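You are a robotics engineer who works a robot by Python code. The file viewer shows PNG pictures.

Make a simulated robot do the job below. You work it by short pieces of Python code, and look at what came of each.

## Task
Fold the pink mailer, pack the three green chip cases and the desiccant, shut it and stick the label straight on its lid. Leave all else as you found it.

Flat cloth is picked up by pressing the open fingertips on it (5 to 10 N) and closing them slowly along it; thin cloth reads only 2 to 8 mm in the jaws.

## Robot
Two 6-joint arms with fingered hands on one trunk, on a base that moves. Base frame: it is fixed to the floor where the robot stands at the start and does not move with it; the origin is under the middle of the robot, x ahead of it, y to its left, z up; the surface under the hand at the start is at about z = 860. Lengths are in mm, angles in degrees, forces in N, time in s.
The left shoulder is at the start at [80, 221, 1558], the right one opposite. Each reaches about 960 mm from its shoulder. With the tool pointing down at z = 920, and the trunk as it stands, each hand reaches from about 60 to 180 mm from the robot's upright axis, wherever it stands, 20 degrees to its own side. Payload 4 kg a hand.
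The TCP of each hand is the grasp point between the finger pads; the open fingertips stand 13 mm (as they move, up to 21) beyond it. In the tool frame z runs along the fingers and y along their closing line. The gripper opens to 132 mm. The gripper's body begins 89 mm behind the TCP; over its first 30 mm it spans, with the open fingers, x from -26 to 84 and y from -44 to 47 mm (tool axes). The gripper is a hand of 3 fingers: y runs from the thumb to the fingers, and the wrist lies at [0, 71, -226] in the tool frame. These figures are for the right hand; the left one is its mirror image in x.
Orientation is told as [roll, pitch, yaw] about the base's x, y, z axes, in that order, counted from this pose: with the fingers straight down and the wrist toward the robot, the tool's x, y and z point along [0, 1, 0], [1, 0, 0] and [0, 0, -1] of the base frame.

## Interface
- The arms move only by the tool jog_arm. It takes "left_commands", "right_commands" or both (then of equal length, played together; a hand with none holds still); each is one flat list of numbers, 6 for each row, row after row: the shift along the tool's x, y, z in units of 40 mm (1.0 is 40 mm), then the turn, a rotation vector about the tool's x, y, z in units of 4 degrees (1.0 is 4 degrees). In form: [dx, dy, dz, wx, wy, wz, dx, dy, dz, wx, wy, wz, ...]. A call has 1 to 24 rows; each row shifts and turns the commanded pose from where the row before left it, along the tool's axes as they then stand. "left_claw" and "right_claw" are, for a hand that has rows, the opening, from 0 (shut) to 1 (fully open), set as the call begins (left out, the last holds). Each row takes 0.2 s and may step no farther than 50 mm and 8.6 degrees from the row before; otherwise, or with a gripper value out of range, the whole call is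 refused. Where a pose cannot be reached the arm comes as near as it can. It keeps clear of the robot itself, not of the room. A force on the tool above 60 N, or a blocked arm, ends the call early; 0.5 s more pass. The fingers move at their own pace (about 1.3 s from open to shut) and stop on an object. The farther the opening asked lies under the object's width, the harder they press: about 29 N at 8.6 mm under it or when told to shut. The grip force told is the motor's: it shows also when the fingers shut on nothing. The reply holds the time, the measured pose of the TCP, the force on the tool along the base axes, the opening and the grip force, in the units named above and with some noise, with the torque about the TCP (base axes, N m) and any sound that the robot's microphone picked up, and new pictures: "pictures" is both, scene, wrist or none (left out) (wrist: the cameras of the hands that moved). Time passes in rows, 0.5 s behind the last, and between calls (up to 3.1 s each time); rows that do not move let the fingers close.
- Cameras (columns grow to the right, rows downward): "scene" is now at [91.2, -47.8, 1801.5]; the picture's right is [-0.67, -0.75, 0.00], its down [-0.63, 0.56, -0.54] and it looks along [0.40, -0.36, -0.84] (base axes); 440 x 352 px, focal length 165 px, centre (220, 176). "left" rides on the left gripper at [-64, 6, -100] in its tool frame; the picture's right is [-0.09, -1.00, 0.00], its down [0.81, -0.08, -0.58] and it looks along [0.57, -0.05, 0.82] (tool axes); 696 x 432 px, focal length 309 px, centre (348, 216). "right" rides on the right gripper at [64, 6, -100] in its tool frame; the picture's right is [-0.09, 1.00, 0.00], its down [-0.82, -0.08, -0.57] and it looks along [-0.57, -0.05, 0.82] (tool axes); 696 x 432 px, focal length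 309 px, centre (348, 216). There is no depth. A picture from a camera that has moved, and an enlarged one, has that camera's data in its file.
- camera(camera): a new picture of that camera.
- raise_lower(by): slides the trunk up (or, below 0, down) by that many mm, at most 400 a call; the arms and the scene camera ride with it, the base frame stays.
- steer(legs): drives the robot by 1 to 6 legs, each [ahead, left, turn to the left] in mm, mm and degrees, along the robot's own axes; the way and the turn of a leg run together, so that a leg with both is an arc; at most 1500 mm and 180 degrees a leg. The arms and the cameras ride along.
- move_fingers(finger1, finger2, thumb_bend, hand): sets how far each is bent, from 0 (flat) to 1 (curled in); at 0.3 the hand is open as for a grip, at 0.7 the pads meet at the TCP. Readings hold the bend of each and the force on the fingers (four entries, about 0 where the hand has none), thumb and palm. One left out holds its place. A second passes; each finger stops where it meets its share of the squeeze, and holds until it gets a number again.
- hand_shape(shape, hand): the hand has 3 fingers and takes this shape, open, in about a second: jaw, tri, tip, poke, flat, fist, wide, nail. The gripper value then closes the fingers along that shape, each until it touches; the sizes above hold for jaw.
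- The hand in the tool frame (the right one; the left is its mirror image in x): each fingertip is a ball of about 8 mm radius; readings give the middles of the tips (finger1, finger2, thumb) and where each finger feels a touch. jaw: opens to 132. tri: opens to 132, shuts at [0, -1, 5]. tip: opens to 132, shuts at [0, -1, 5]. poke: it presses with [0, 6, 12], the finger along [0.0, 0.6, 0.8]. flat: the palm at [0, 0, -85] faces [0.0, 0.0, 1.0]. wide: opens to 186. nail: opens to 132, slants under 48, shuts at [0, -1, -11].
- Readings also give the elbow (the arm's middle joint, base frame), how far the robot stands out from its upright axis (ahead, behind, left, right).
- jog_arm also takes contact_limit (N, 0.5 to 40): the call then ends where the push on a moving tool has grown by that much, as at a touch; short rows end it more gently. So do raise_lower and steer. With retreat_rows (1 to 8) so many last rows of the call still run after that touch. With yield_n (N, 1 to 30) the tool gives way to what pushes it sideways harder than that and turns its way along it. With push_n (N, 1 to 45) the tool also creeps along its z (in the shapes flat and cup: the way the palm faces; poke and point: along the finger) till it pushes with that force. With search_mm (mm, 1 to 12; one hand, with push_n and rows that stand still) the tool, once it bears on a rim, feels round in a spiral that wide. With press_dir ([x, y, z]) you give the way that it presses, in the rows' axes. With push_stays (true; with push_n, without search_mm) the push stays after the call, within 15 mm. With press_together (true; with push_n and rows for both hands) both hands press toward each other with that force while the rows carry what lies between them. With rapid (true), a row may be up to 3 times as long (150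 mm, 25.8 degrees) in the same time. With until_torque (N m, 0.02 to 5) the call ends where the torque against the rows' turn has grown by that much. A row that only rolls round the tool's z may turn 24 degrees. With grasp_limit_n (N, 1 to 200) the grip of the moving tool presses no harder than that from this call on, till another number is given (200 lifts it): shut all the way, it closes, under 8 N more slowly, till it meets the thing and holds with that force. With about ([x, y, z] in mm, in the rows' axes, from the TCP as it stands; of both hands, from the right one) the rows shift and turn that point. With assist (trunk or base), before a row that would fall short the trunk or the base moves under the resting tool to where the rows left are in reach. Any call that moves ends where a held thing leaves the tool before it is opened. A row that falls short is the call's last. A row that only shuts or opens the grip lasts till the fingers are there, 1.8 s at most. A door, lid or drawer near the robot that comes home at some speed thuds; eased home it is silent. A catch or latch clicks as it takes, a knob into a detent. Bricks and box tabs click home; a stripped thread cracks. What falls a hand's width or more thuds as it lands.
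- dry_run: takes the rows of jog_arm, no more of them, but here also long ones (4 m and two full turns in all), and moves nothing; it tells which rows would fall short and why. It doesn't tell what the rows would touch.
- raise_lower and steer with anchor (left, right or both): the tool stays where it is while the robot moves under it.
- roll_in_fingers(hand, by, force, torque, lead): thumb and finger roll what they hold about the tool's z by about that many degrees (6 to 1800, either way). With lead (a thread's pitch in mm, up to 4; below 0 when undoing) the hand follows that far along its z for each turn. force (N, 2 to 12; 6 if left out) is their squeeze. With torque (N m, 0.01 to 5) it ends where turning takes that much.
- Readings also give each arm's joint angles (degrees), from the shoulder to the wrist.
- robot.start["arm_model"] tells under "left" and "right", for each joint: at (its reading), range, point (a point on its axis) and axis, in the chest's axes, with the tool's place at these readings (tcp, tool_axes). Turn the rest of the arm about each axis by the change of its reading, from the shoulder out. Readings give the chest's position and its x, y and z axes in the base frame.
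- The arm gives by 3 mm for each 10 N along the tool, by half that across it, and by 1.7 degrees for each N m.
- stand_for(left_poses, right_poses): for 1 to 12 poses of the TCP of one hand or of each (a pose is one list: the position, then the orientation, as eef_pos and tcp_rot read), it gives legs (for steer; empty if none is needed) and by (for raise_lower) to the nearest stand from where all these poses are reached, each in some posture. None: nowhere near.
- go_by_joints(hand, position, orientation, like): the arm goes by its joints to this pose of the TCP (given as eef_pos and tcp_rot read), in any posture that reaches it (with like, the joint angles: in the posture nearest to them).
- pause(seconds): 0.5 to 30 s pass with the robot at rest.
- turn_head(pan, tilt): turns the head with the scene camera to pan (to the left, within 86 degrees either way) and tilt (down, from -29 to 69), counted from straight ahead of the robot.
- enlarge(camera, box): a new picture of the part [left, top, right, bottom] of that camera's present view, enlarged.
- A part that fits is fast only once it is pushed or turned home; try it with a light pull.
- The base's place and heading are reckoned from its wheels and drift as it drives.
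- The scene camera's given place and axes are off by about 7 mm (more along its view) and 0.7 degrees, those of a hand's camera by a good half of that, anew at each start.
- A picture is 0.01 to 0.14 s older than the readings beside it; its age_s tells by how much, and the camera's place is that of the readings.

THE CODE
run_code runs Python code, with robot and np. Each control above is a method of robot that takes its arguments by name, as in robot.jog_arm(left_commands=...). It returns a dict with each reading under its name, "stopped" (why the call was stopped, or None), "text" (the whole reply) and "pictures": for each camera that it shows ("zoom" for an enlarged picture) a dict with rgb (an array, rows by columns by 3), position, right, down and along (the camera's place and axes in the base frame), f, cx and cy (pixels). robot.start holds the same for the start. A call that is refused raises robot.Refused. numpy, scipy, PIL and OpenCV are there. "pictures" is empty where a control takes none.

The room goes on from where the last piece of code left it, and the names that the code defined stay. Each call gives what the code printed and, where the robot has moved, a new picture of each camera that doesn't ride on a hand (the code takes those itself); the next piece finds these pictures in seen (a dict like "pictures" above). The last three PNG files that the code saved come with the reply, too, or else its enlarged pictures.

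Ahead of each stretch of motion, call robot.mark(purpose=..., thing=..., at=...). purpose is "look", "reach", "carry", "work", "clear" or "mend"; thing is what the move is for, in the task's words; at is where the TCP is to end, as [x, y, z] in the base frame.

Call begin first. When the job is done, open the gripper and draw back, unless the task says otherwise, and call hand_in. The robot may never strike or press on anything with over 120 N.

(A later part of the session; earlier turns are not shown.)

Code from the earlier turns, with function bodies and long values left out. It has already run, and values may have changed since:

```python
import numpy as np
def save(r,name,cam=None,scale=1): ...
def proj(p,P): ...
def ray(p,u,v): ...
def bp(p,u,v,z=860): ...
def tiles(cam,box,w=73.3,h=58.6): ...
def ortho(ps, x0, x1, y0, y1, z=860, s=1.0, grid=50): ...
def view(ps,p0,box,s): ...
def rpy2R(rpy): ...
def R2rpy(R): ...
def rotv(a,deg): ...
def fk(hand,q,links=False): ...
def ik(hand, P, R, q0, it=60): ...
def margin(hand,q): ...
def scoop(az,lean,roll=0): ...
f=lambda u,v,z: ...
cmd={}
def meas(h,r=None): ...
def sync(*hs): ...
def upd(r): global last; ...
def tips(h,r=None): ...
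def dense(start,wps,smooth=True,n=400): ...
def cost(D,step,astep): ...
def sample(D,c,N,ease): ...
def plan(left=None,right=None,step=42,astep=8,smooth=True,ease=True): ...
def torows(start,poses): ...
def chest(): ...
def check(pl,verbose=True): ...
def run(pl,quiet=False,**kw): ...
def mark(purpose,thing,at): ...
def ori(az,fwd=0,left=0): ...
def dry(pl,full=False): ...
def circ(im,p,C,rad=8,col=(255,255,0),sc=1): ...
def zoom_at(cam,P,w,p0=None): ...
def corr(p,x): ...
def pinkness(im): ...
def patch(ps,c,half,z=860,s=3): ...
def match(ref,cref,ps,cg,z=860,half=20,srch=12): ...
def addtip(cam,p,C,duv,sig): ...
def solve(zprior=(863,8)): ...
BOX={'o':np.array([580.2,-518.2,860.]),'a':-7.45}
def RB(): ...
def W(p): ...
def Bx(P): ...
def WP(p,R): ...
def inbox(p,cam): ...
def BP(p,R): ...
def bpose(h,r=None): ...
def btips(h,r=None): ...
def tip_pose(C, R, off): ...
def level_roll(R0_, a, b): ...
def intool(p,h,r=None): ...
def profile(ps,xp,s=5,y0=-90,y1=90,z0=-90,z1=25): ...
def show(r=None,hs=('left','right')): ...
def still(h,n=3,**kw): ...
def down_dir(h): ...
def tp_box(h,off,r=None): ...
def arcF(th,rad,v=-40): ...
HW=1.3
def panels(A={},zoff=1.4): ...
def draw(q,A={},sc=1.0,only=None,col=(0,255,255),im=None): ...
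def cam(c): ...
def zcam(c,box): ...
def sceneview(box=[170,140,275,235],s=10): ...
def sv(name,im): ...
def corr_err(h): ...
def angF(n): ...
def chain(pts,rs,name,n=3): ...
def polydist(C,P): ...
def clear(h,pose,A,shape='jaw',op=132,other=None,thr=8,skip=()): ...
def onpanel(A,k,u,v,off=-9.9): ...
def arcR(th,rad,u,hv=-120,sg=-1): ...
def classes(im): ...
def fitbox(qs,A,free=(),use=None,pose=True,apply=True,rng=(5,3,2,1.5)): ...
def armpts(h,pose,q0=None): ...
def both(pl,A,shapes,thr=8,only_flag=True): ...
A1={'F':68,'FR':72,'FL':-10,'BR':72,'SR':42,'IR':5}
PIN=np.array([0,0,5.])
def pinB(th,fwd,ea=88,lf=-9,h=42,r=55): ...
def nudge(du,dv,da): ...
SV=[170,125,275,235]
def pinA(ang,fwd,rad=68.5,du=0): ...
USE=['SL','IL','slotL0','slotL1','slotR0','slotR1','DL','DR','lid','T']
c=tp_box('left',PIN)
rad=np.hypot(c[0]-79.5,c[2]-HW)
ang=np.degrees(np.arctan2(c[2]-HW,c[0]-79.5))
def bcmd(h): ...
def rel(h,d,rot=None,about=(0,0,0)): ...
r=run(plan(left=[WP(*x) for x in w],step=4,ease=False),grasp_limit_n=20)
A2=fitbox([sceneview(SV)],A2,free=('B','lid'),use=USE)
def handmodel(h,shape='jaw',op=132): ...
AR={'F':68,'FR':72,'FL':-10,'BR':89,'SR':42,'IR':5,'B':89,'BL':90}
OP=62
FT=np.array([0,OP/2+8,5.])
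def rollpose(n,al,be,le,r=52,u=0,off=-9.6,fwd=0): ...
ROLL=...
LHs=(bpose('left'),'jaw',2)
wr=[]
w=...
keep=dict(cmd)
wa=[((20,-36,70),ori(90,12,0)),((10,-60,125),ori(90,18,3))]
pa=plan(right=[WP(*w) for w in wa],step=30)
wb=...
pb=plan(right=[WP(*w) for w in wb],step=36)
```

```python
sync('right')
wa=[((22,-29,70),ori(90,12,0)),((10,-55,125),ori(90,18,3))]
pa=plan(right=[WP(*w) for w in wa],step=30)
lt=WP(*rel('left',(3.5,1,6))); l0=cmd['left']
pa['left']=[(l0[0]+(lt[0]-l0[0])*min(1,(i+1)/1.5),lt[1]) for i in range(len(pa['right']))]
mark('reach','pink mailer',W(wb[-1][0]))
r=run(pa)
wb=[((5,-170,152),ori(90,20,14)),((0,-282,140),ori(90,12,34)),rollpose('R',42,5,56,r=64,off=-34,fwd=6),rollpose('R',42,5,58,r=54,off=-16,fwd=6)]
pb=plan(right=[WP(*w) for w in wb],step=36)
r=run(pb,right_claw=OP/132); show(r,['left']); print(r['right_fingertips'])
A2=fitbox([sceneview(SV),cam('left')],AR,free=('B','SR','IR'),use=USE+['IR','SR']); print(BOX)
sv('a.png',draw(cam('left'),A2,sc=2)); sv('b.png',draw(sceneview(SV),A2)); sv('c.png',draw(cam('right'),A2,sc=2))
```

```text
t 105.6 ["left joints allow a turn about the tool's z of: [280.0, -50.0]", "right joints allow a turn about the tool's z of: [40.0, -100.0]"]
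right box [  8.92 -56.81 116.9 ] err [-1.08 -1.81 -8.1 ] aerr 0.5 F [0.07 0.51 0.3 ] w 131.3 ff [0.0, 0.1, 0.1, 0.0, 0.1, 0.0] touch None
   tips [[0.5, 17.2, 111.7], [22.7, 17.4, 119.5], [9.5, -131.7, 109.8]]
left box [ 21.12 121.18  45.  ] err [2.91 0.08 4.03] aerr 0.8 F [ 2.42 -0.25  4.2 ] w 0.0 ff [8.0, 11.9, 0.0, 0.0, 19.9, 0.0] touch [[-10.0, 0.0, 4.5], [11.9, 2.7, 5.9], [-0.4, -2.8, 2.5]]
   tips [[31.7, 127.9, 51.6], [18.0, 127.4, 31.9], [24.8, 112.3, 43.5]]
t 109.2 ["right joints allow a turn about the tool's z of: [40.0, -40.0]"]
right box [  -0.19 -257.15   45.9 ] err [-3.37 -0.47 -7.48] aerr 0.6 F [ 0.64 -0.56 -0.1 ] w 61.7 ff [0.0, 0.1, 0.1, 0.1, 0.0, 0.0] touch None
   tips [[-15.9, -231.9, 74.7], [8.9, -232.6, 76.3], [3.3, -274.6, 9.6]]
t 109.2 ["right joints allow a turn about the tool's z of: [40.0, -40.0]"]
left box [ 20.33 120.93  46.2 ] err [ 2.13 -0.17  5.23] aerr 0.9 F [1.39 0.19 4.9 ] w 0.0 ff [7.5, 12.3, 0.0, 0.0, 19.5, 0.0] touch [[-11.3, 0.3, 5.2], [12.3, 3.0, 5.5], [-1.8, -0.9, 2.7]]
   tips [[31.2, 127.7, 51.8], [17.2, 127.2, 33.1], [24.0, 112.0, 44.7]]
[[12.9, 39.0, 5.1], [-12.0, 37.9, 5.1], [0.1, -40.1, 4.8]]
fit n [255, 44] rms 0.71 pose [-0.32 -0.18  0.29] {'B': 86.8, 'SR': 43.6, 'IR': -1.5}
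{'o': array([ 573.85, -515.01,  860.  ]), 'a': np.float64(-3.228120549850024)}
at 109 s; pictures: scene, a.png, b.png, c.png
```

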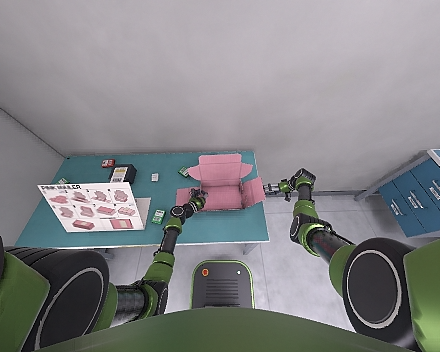

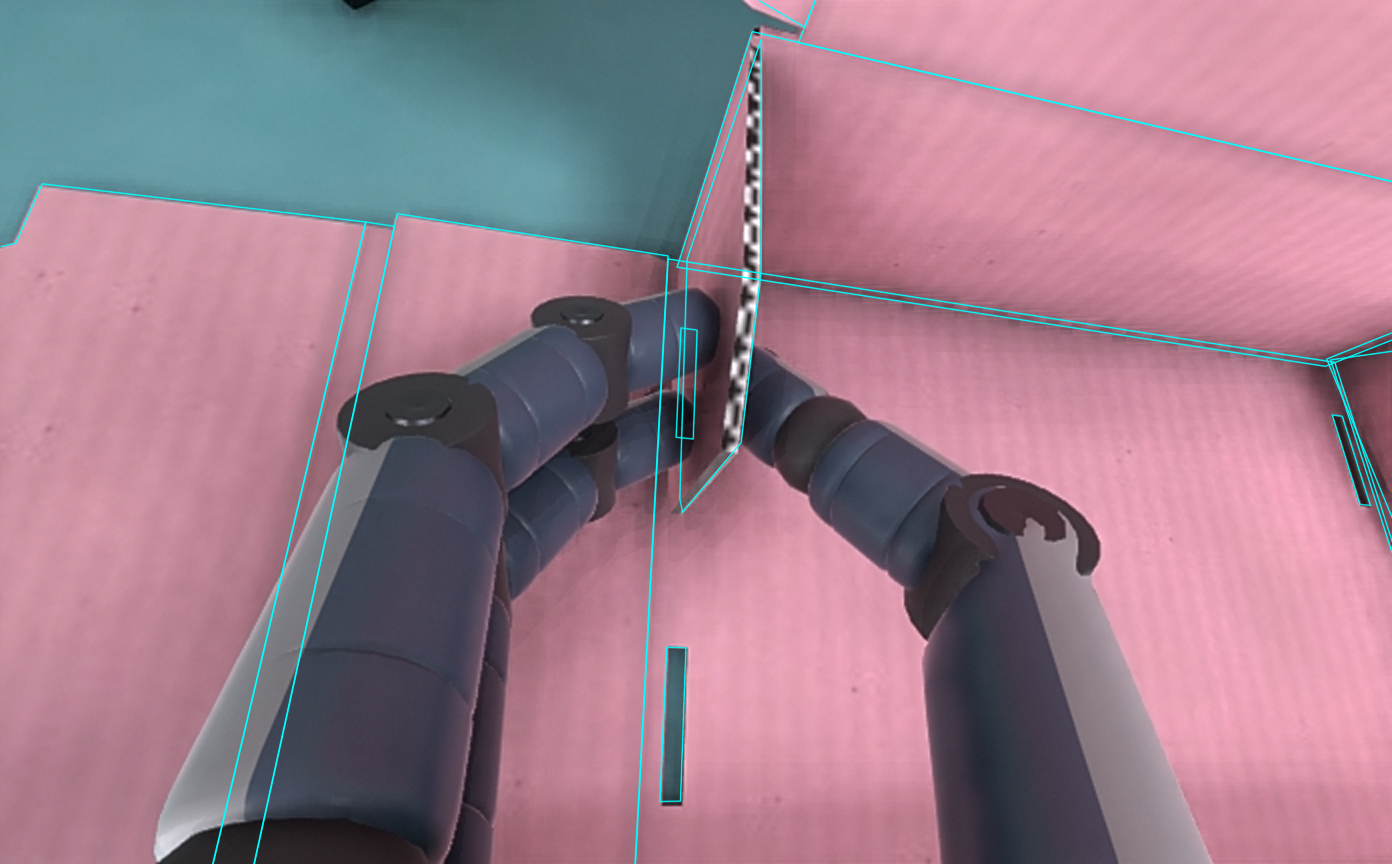

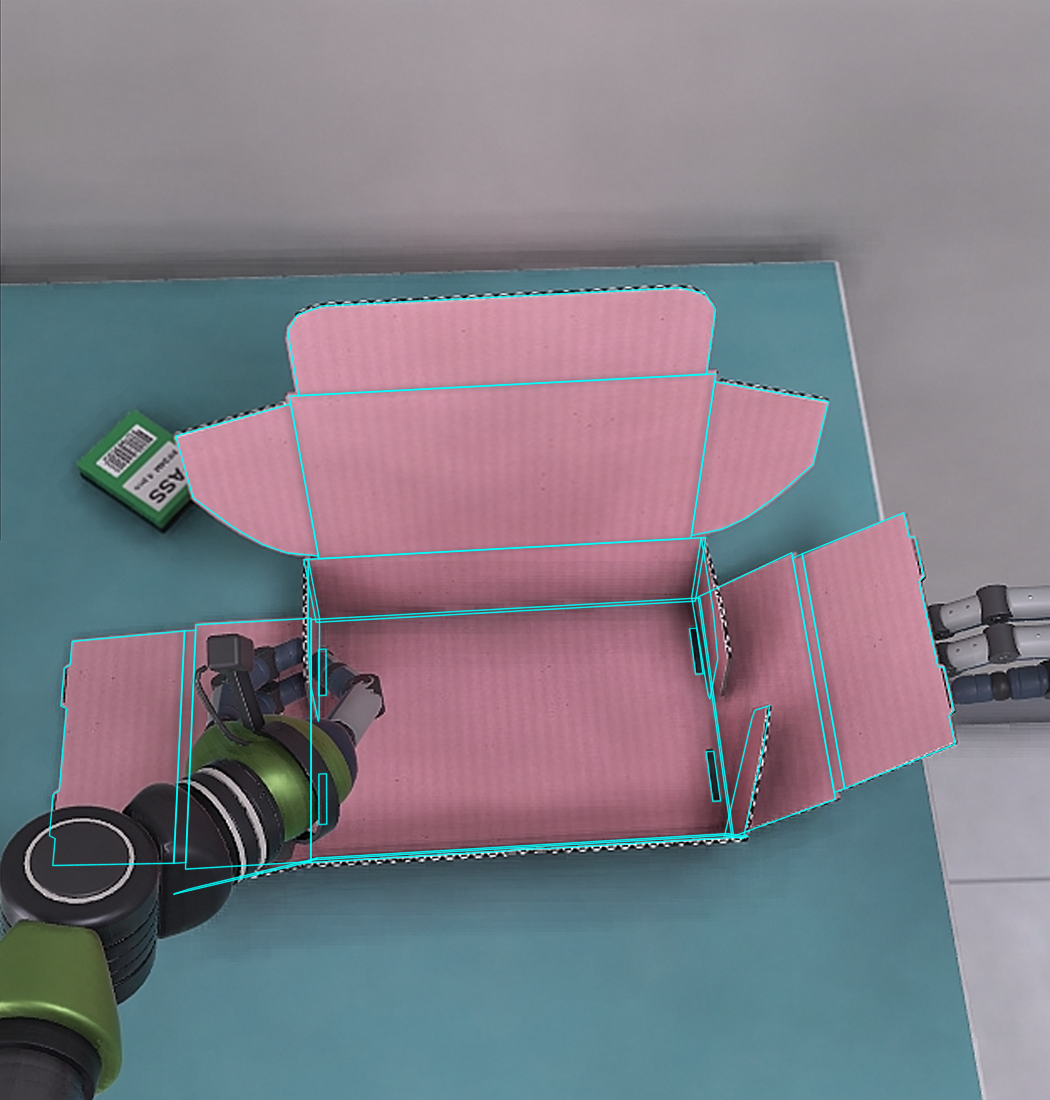

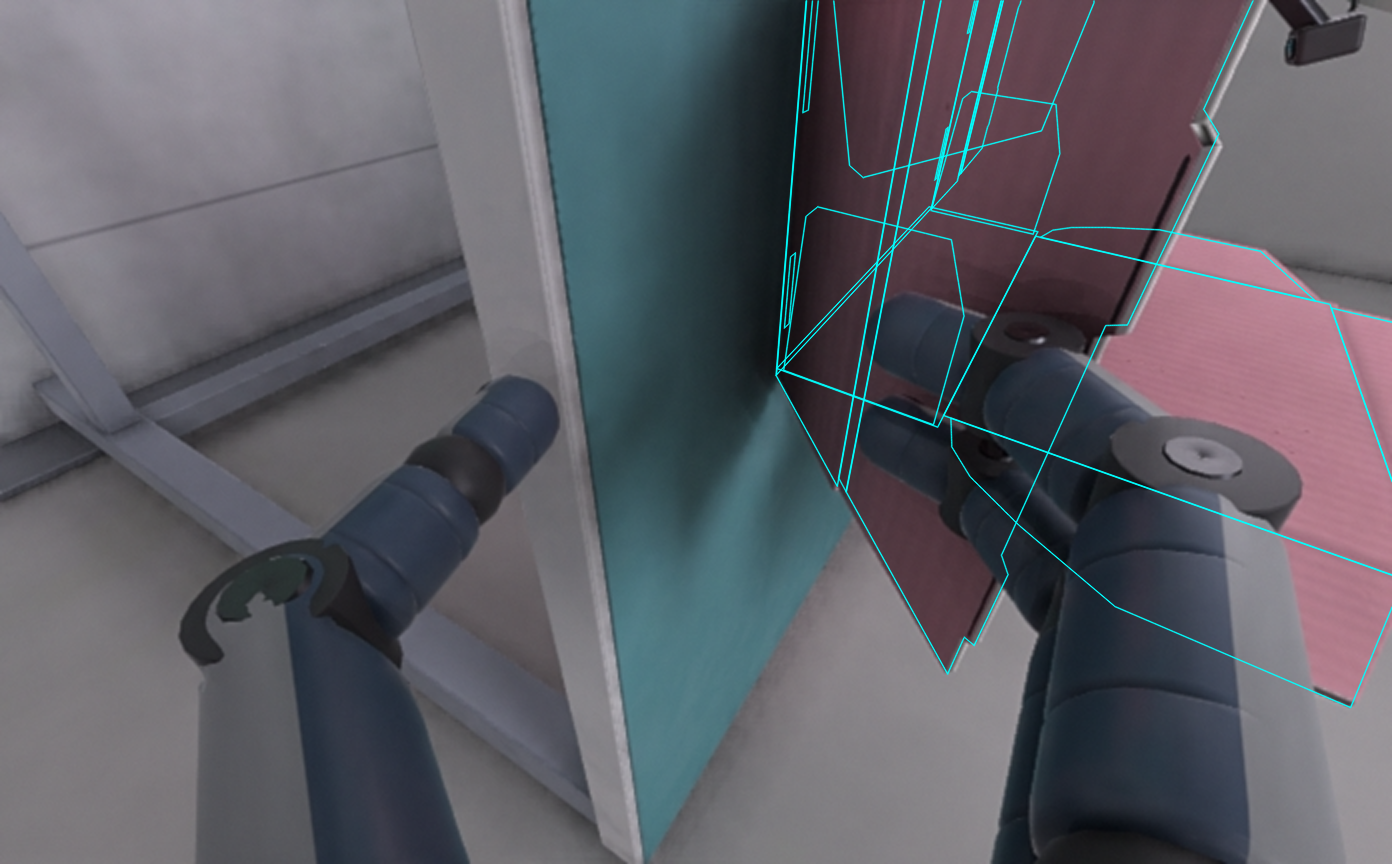

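```python
sync('right')
wr=[rollpose('R',al,be,le,r=54,fwd=6) for al,be,le in ((45,0,58),(56,2,57),(70,4,56),(81,7,55),(89,11,53))]
mark('work','pink mailer',W(wr[-1][0]))
r=run(plan(right=[WP(*w) for w in wr],step=16)); show(r,['left'])
A2=dict(A2,SR=89,IR=11,FR=90,BR=90)
sv('a.png',draw(cam('left'),A2,sc=2)); sv('b.png',draw(sceneview(SV),A2)); sv('c.png',draw(cam('right'),A2,sc=2))
```

```text
t 111.7 ["right joints allow a turn about the tool's z of: [60.0, -60.0]"]
right box [   3.54 -154.14  108.5 ] err [ 0.6  -1.87  0.37] aerr 0.4 F [ 0.51 -0.17 -0.1 ] w 61.9 ff [0.7, 0.2, 0.0, 0.0, 0.0, 0.0] touch [[15.9, 39.2, 14.3], None, None]
   tips [[-11.0, -127.0, 134.4], [13.0, -127.1, 138.0], [7.0, -174.2, 73.6]]
t 111.7 ["right joints allow a turn about the tool's z of: [60.0, -60.0]"]
left box [ 21.27 121.1   46.2 ] err [ 2.12 -0.08  5.23] aerr 1.0 F [1.99 0.31 5.6 ] w 0.0 ff [7.9, 12.3, 0.0, 0.0, 19.8, 0.1] touch [[-11.3, -0.5, 5.8], [12.2, 2.5, 6.6], [-1.0, -2.2, 3.2]]
   tips [[32.1, 127.8, 51.8], [18.2, 127.4, 33.1], [24.9, 112.2, 44.6]]
at 112 s; pictures: scene, a.png, b.png, c.png
```

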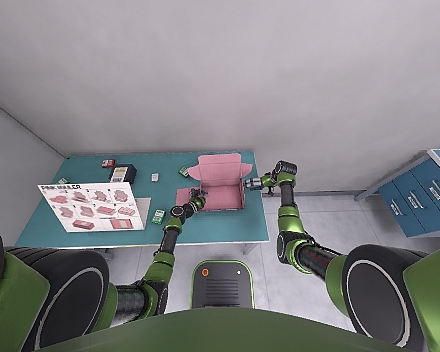

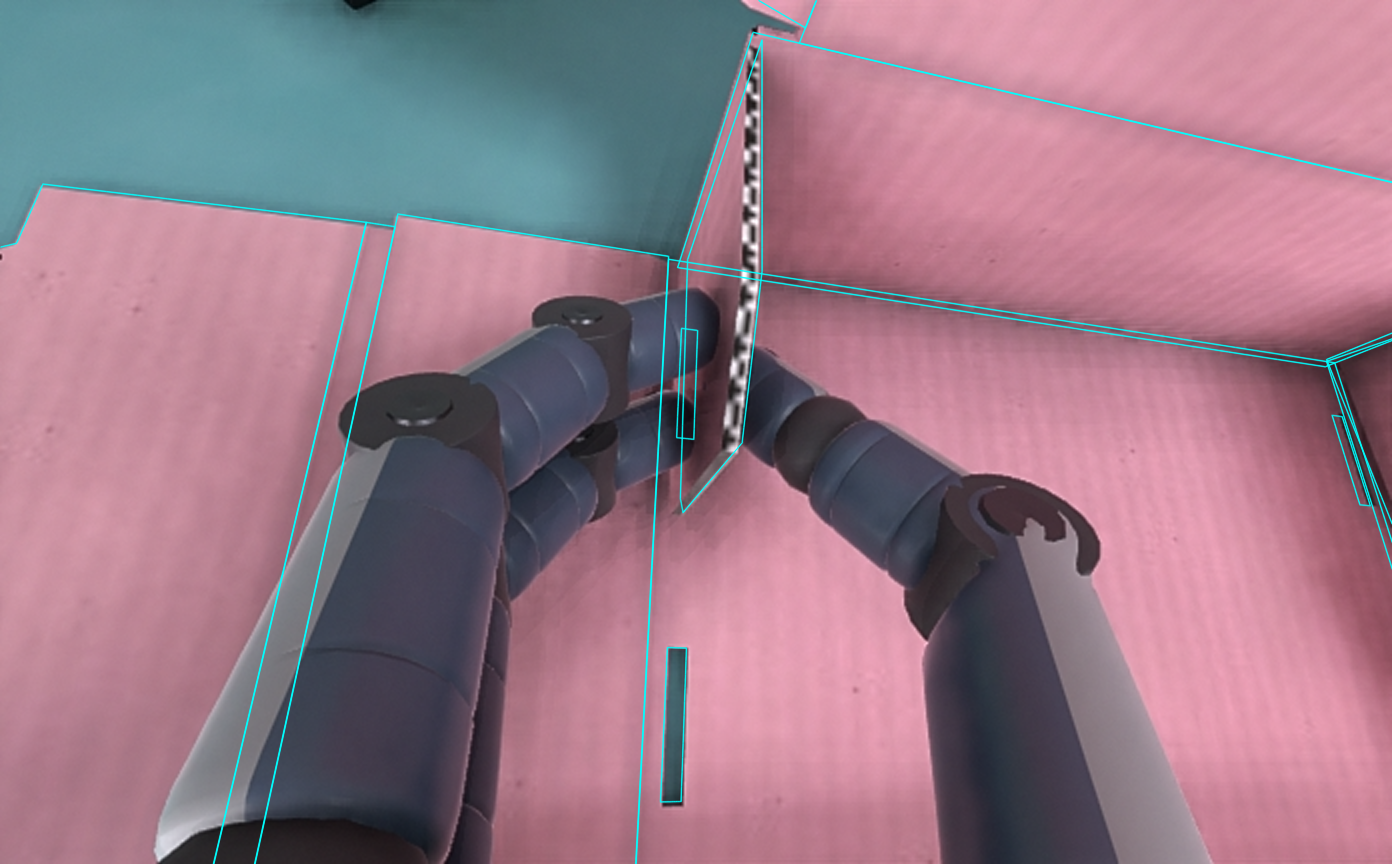

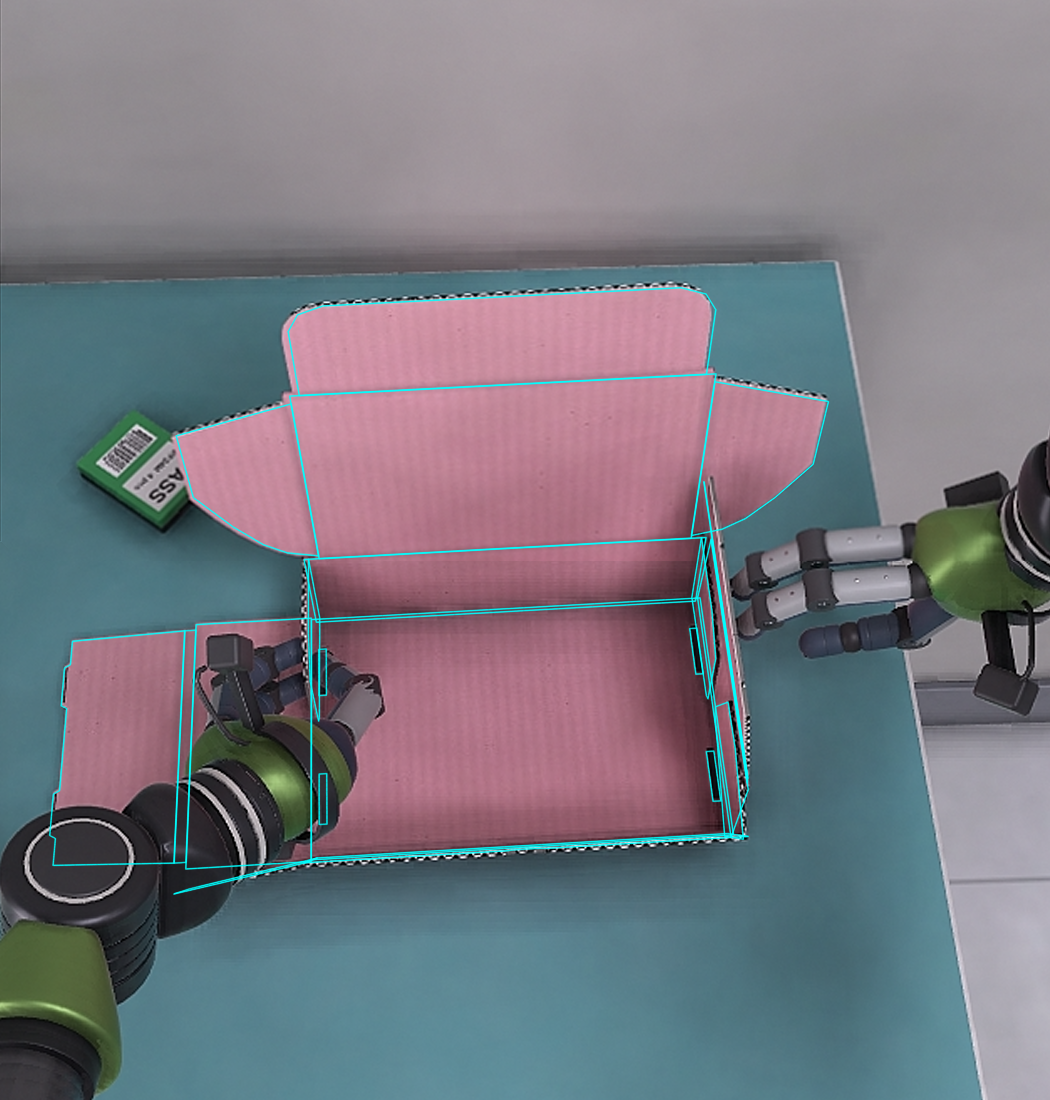

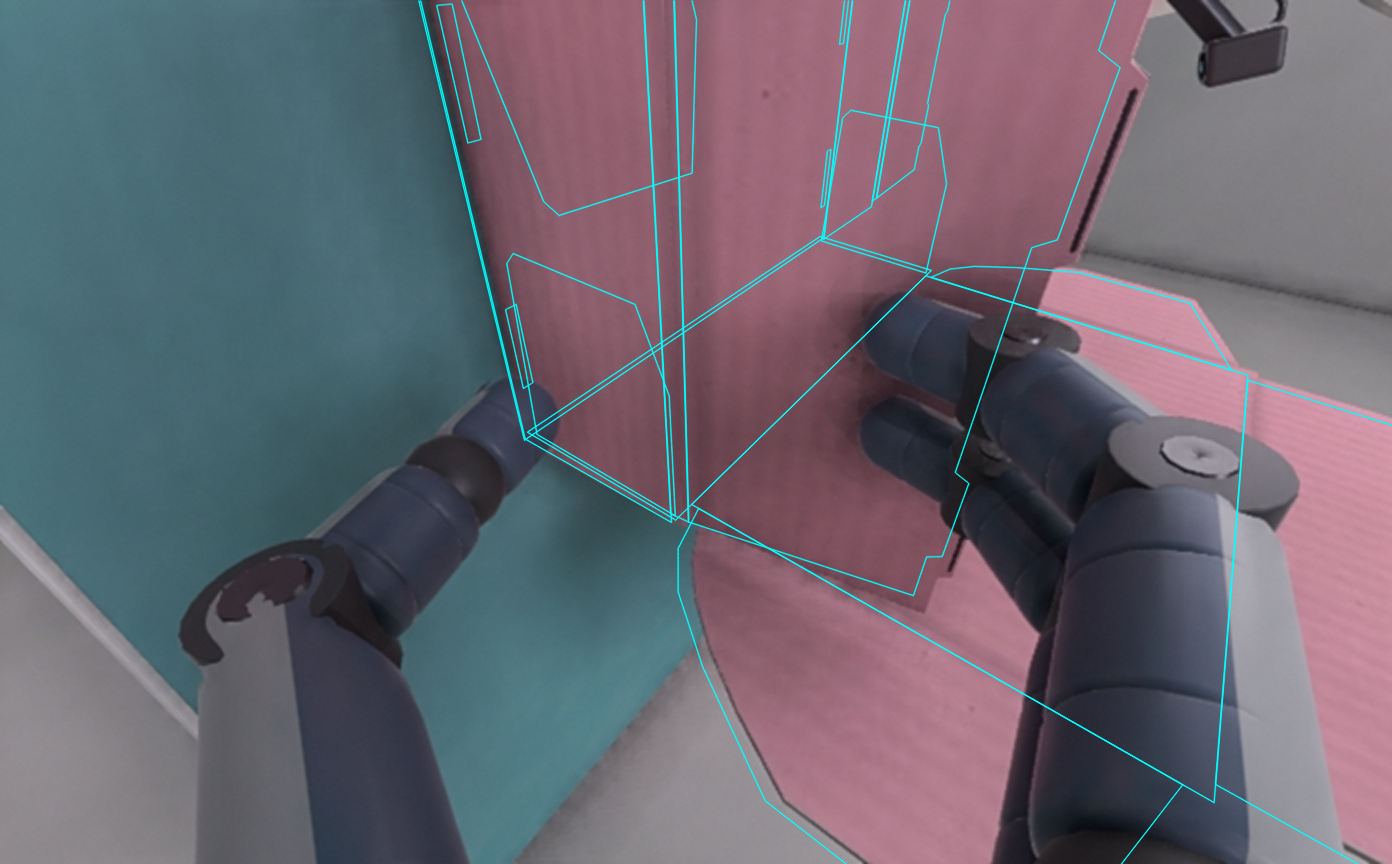

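```python
wr=[rollpose('R',al,be,le,r=rr,fwd=6) for al,be,le,rr in ((90,22,49,55),(90,36,44,55),(90,52,38,55))]
pa=plan(right=[WP(*w) for w in wr],step=10)
lt=WP(*rel('left',(-3,0,-5))); l0=cmd['left']
pa['left']=[(l0[0]+(lt[0]-l0[0])*min(1,(i+1)/2),lt[1]) for i in range(len(pa['right']))]
mark('work','pink mailer',W(wr[-1][0]))
r=run(pa)
A2=dict(A2,SR=90,IR=52,FR=90,BR=90,B=90)
sv('a.png',draw(cam('left'),A2,sc=2)); sv('b.png',draw(sceneview(SV),A2)); sv('c.png',draw(cam('right'),A2,sc=2))
```

```text
t 113.1 ["left joints allow a turn about the tool's z of: [280.0, -50.0]", "right joints allow a turn about the tool's z of: [50.0, -70.0]"]
right box [   3.   -117.91  102.4 ] err [ 0.9  -0.6   0.34] aerr 0.6 F [-0.03 -3.01  2.1 ] w 62.1 ff [2.8, 0.0, 0.1, 0.0, 0.0, 0.0] touch [[15.0, 40.0, 14.1], None, None]
   tips [[-10.9, -84.0, 121.8], [13.2, -84.5, 124.0], [5.9, -146.2, 73.8]]
left box [ 19.85 121.42  42.8 ] err [3.7  0.24 6.83] aerr 1.1 F [1.58 0.39 6.4 ] w 0.0 ff [8.3, 12.5, 0.0, 0.0, 20.3, 0.0] touch [[-10.4, -0.1, 6.4], [11.5, 2.9, 6.0], [-1.3, -1.8, 3.2]]
   tips [[30.7, 128.2, 48.4], [16.8, 127.7, 29.7], [23.5, 112.5, 41.3]]
at 113 s; pictures: scene, a.png, b.png, c.png
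```

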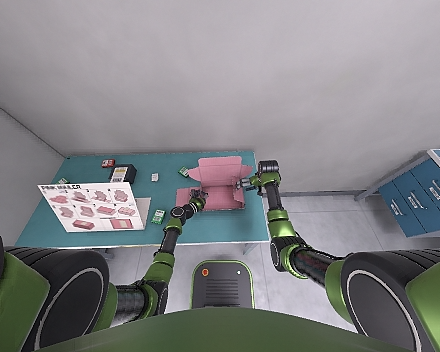

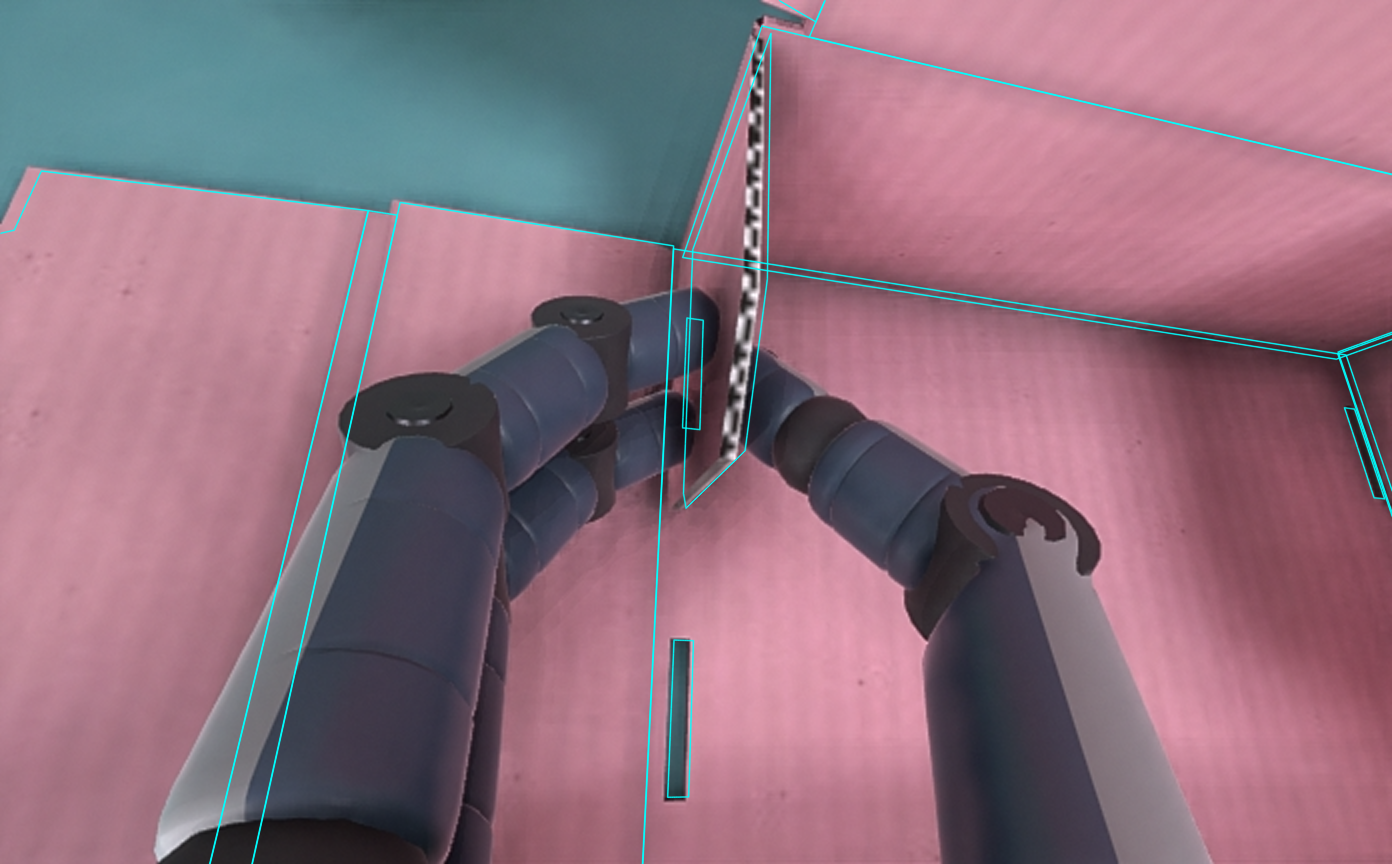

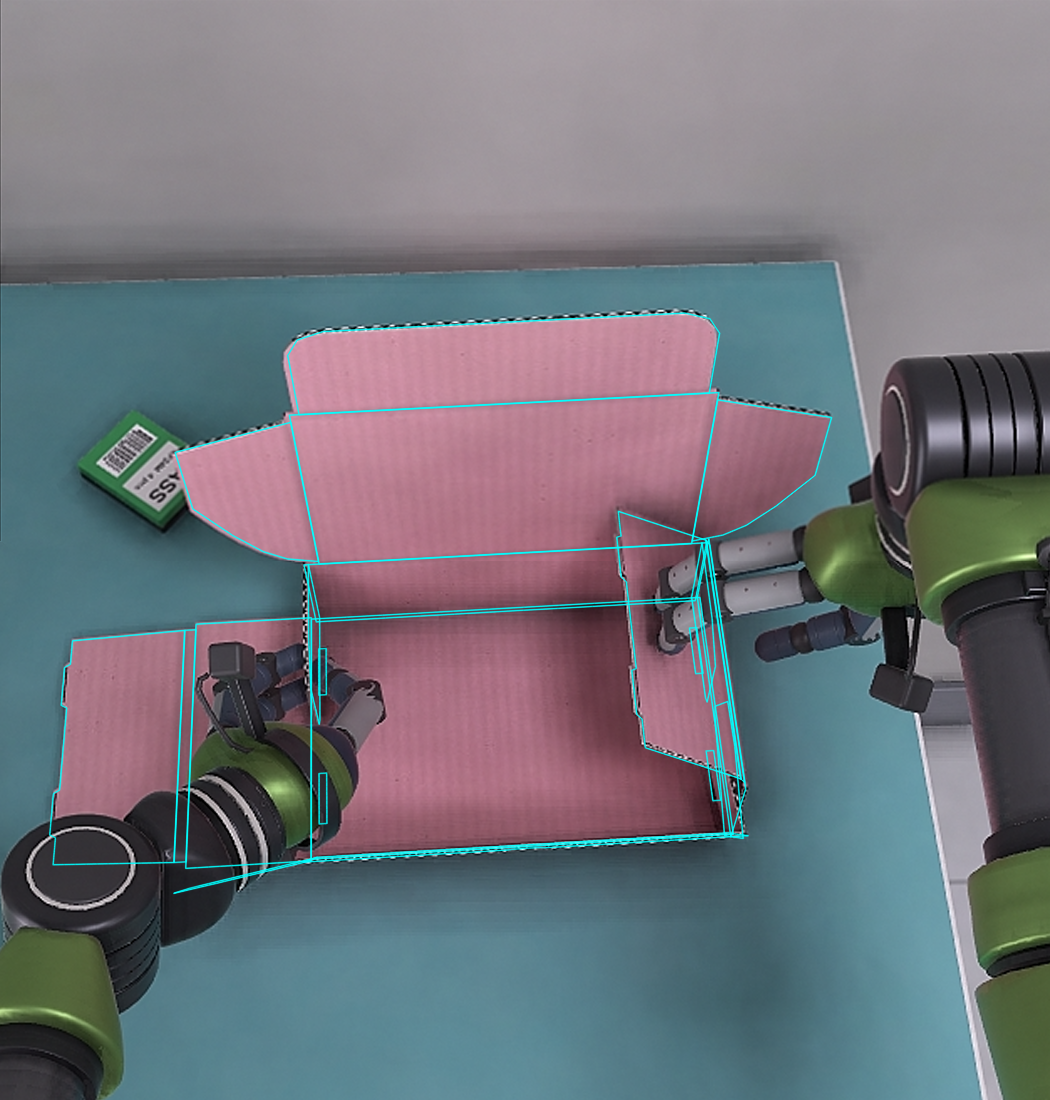

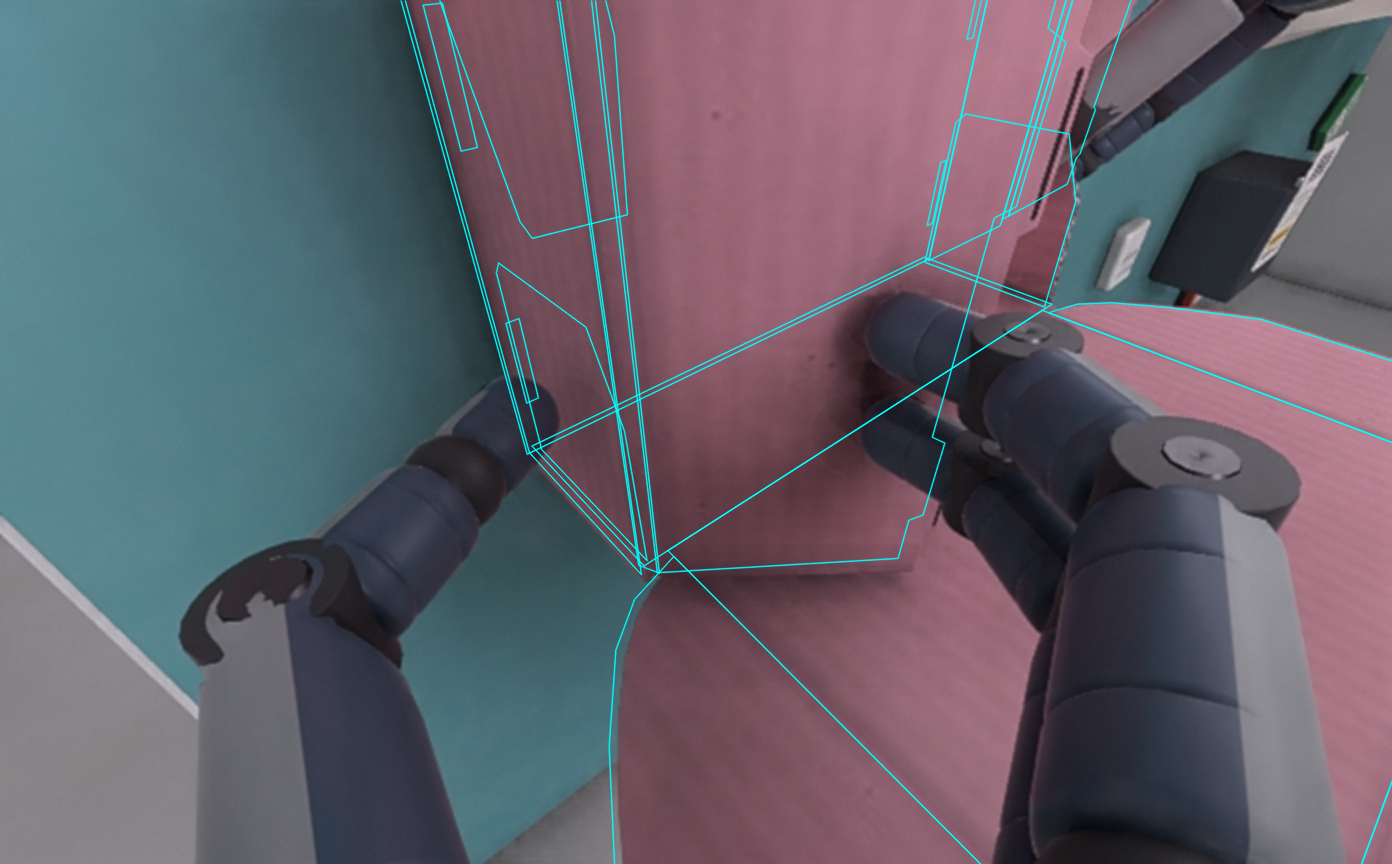

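```python
wr=[rollpose('R',90,be,le,r=rr,fwd=fw,off=-9.3) for be,le,rr,fw in ((70,31,55,4),(90,25,54,2),(110,21,53,0))]
mark('work','pink mailer',W(wr[-1][0]))
r=run(plan(right=[WP(*w) for w in wr],step=9)); show(r,['left'])
sv('a.png',draw(sceneview(SV),dict(A2,IR=110,F=80)))
if max(r['right_finger forces'][:2])<12:
    FT=np.array([0,44/2+8,5.])
    wr=[rollpose('R',90,be,le,r=52,off=-9) for be,le in ((125,13),(140,5))]
    r=run(plan(right=[WP(*w) for w in wr],step=9,ease=False),right_claw=44/132); show(r,['left'])
    sv('b.png',draw(sceneview(SV),dict(A2,IR=140,F=85))); sv('c.png',draw(cam('right'),dict(A2,IR=140,F=85),sc=2))
```

```text
t 115.1 ["right joints allow a turn about the tool's z of: [60.0, -80.0]"]
right box [   1.37 -104.98   66.8 ] err [ 1.37 -1.5   7.18] aerr 1.5 F [-2.36 -2.64 14.4 ] w 64.7 ff [4.4, 9.6, 0.0, 0.1, 0.0, 0.1] touch [[13.7, 42.9, 13.8], [-8.5, 42.1, 13.5], None]
   tips [[-11.3, -64.7, 77.9], [13.5, -65.3, 77.5], [1.6, -140.3, 47.1]]
t 115.1 ["right joints allow a turn about the tool's z of: [60.0, -80.0]"]
left box [ 19.73 121.61  42.9 ] err [3.59 0.44 6.93] aerr 1.2 F [3.81 0.01 7.  ] w 0.0 ff [7.6, 12.3, 0.0, 0.1, 20.0, 0.1] touch [[-11.4, 0.6, 5.8], [12.5, 2.5, 6.1], [-2.0, -2.3, 3.5]]
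   tips [[30.6, 128.3, 48.5], [16.8, 127.9, 29.8], [23.4, 112.7, 41.4]]
t 116.4 ["right joints allow a turn about the tool's z of: [70.0, -90.0]"]
right box [   2.66 -103.01   71.5 ] err [ 2.66  4.42 26.49] aerr 4.5 F [-12.02   1.83  56.2 ] w 53.6 ff [29.0, 25.4, 0.1, 0.0, 0.0, 0.0] touch [[15.1, 41.8, 12.3], [-8.6, 39.0, 12.2], None]
   tips [[-10.0, -62.3, 75.3], [14.2, -63.9, 74.1], [3.8, -133.6, 62.2]]
t 116.4 ["right joints allow a turn about the tool's z of: [70.0, -90.0]"]
left box [ 20.14 123.34  43.8 ] err [3.99 2.16 7.83] aerr 1.4 F [10.53 -0.21  3.1 ] w 0.0 ff [6.5, 12.2, 0.0, 0.1, 19.1, 0.1] touch [[-10.5, 0.0, 5.6], [12.3, 3.6, 5.6], [-1.1, -2.6, 2.8]]
   tips [[31.0, 130.1, 49.5], [17.2, 129.7, 30.7], [23.8, 114.4, 42.3]]
at 117 s; pictures: scene, a.png, b.png, c.png
```

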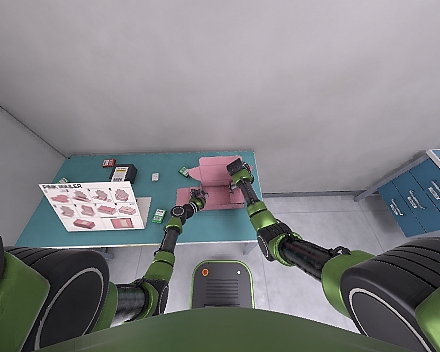

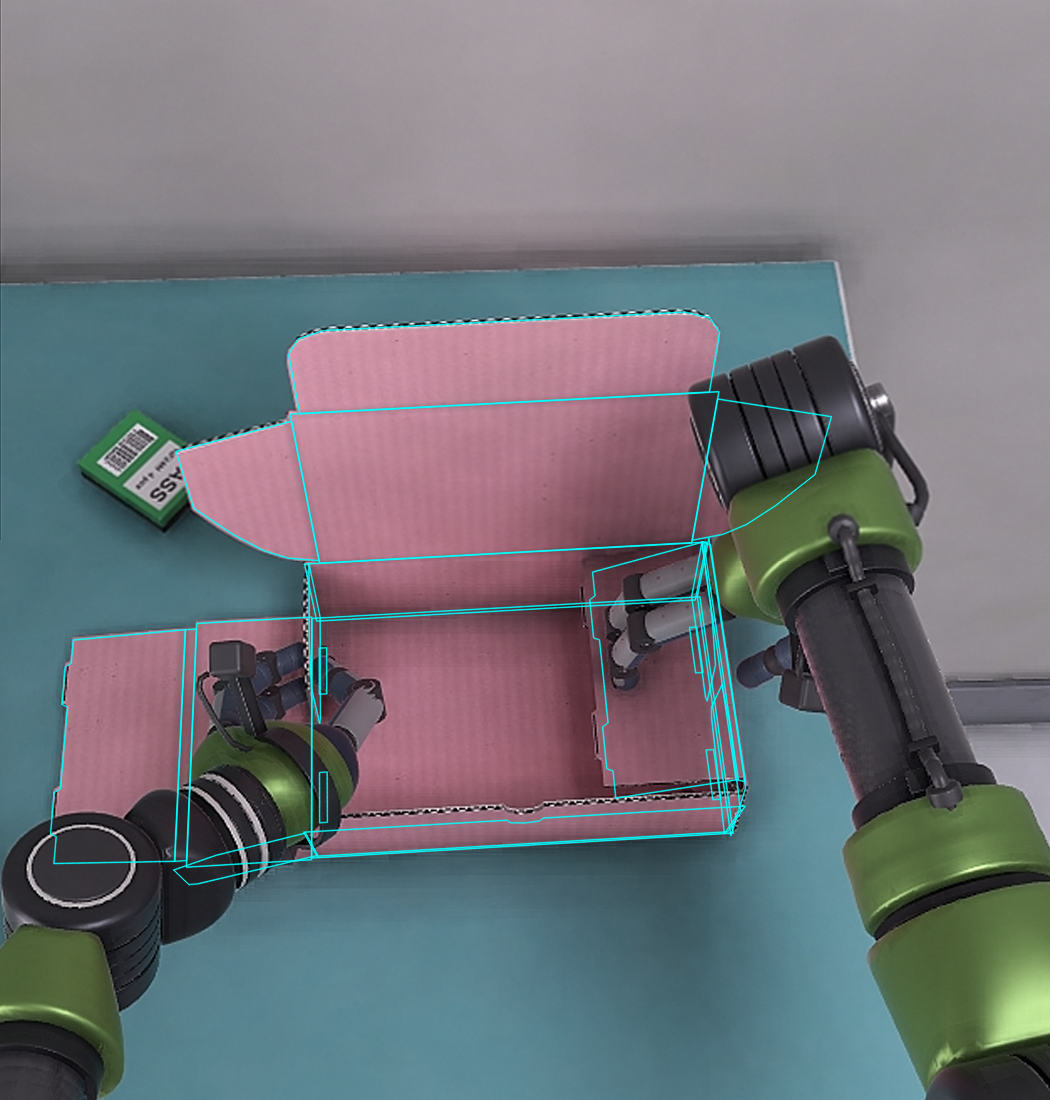

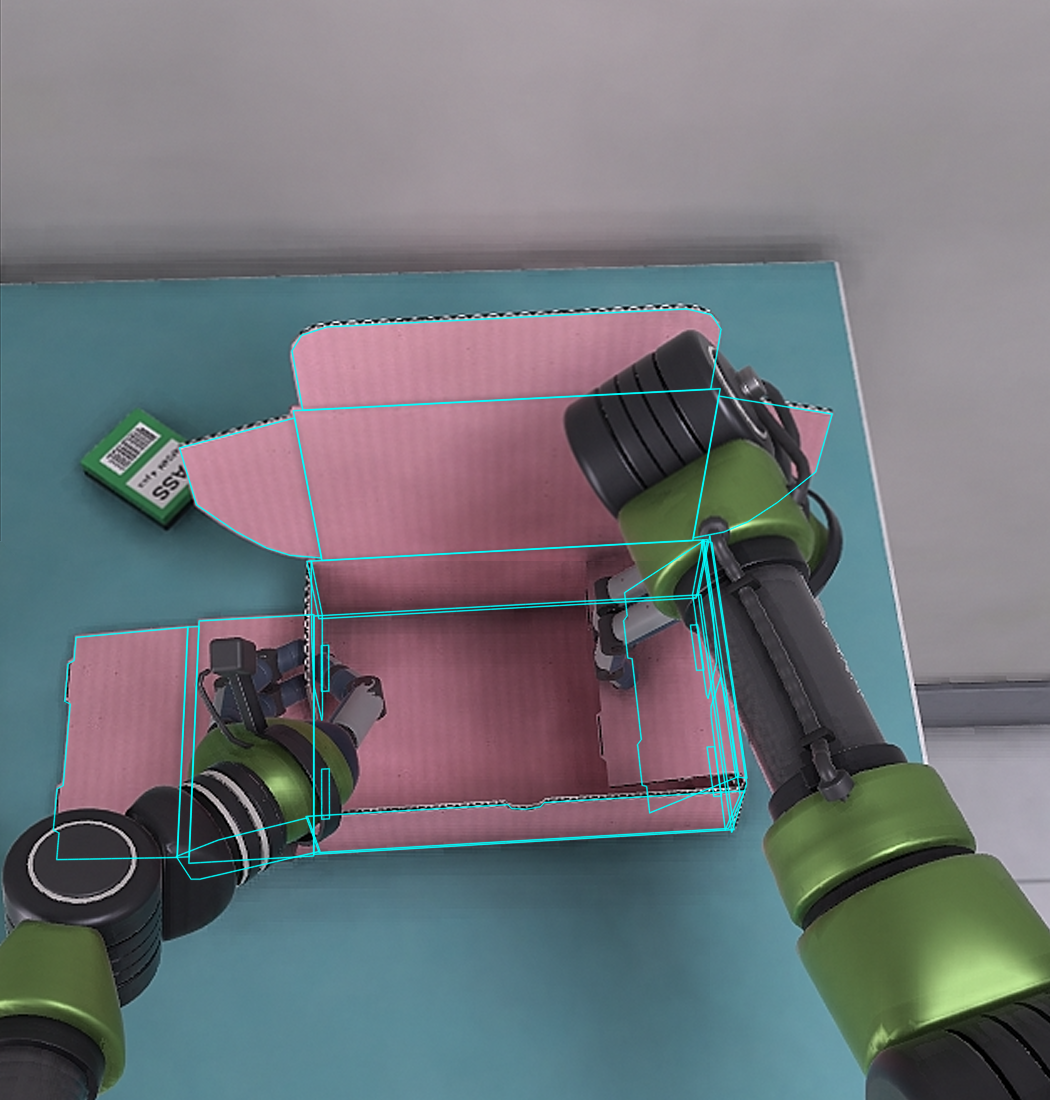

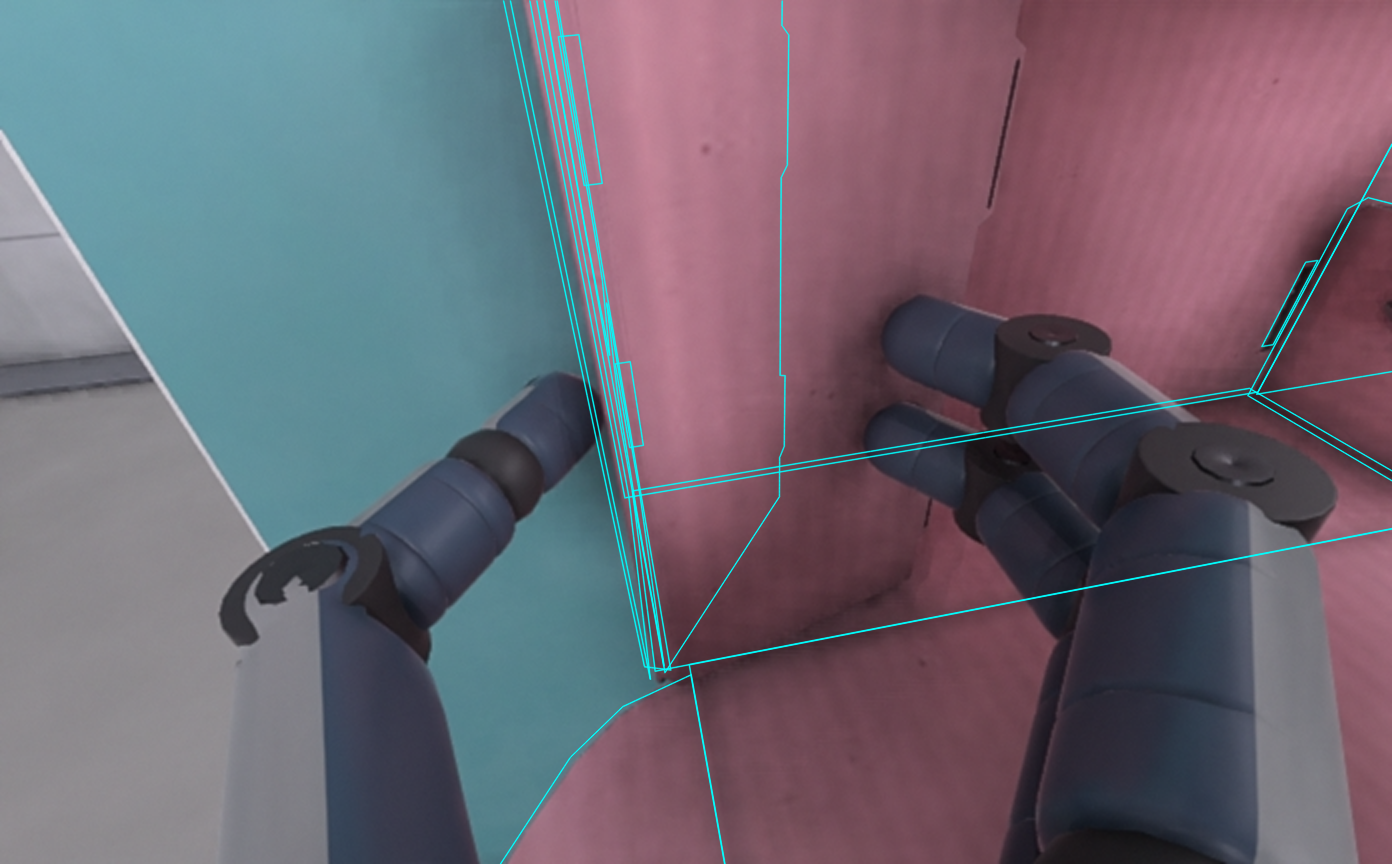

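```python
qz=sceneview([222,192,252,214],36); sv('a.png',qz['rgb'])
mark('mend','pink mailer',W(bcmd('right')[0]+[0,0,29]))
FT=np.array([0,44/2+8,5.])
w=rel('right',(0,3,29),rotv([1,0,0],6),FT)
r=run(plan(right=[WP(*w)],step=10,ease=False),right_claw=54/132); show(r,['left'])
qz=sceneview([222,192,252,214],36); sv('b.png',qz['rgb']); sv('c.png',draw(cam('right'),dict(A2,IR=95,F=85),sc=2))
```

```text
t 117.8 ["right joints allow a turn about the tool's z of: [40.0, -90.0]"]
right box [   2.3  -102.02   75.1 ] err [2.3  2.48 4.27] aerr 0.7 F [-1.79  3.4   5.4 ] w 53.5 ff [3.2, 3.4, 0.0, 0.0, 0.0, 0.0] touch [[12.2, 37.5, 16.2], [-11.0, 36.9, 15.8], None]
   tips [[-8.7, -65.0, 76.8], [14.5, -65.3, 75.4], [2.9, -136.3, 64.1]]
t 117.8 ["right joints allow a turn about the tool's z of: [40.0, -90.0]"]
left box [ 19.68 122.61  42.  ] err [3.53 1.43 6.03] aerr 1.3 F [ 1.81 -0.1   5.6 ] w 0.0 ff [7.6, 12.8, 0.0, 0.0, 20.6, 0.1] touch [[-11.2, -0.3, 5.7], [12.6, 2.9, 5.3], [-1.0, -1.6, 3.3]]
   tips [[30.5, 129.3, 47.7], [16.7, 129.0, 28.9], [23.3, 113.7, 40.4]]
at 118 s; pictures: scene, a.png, b.png, c.png
```

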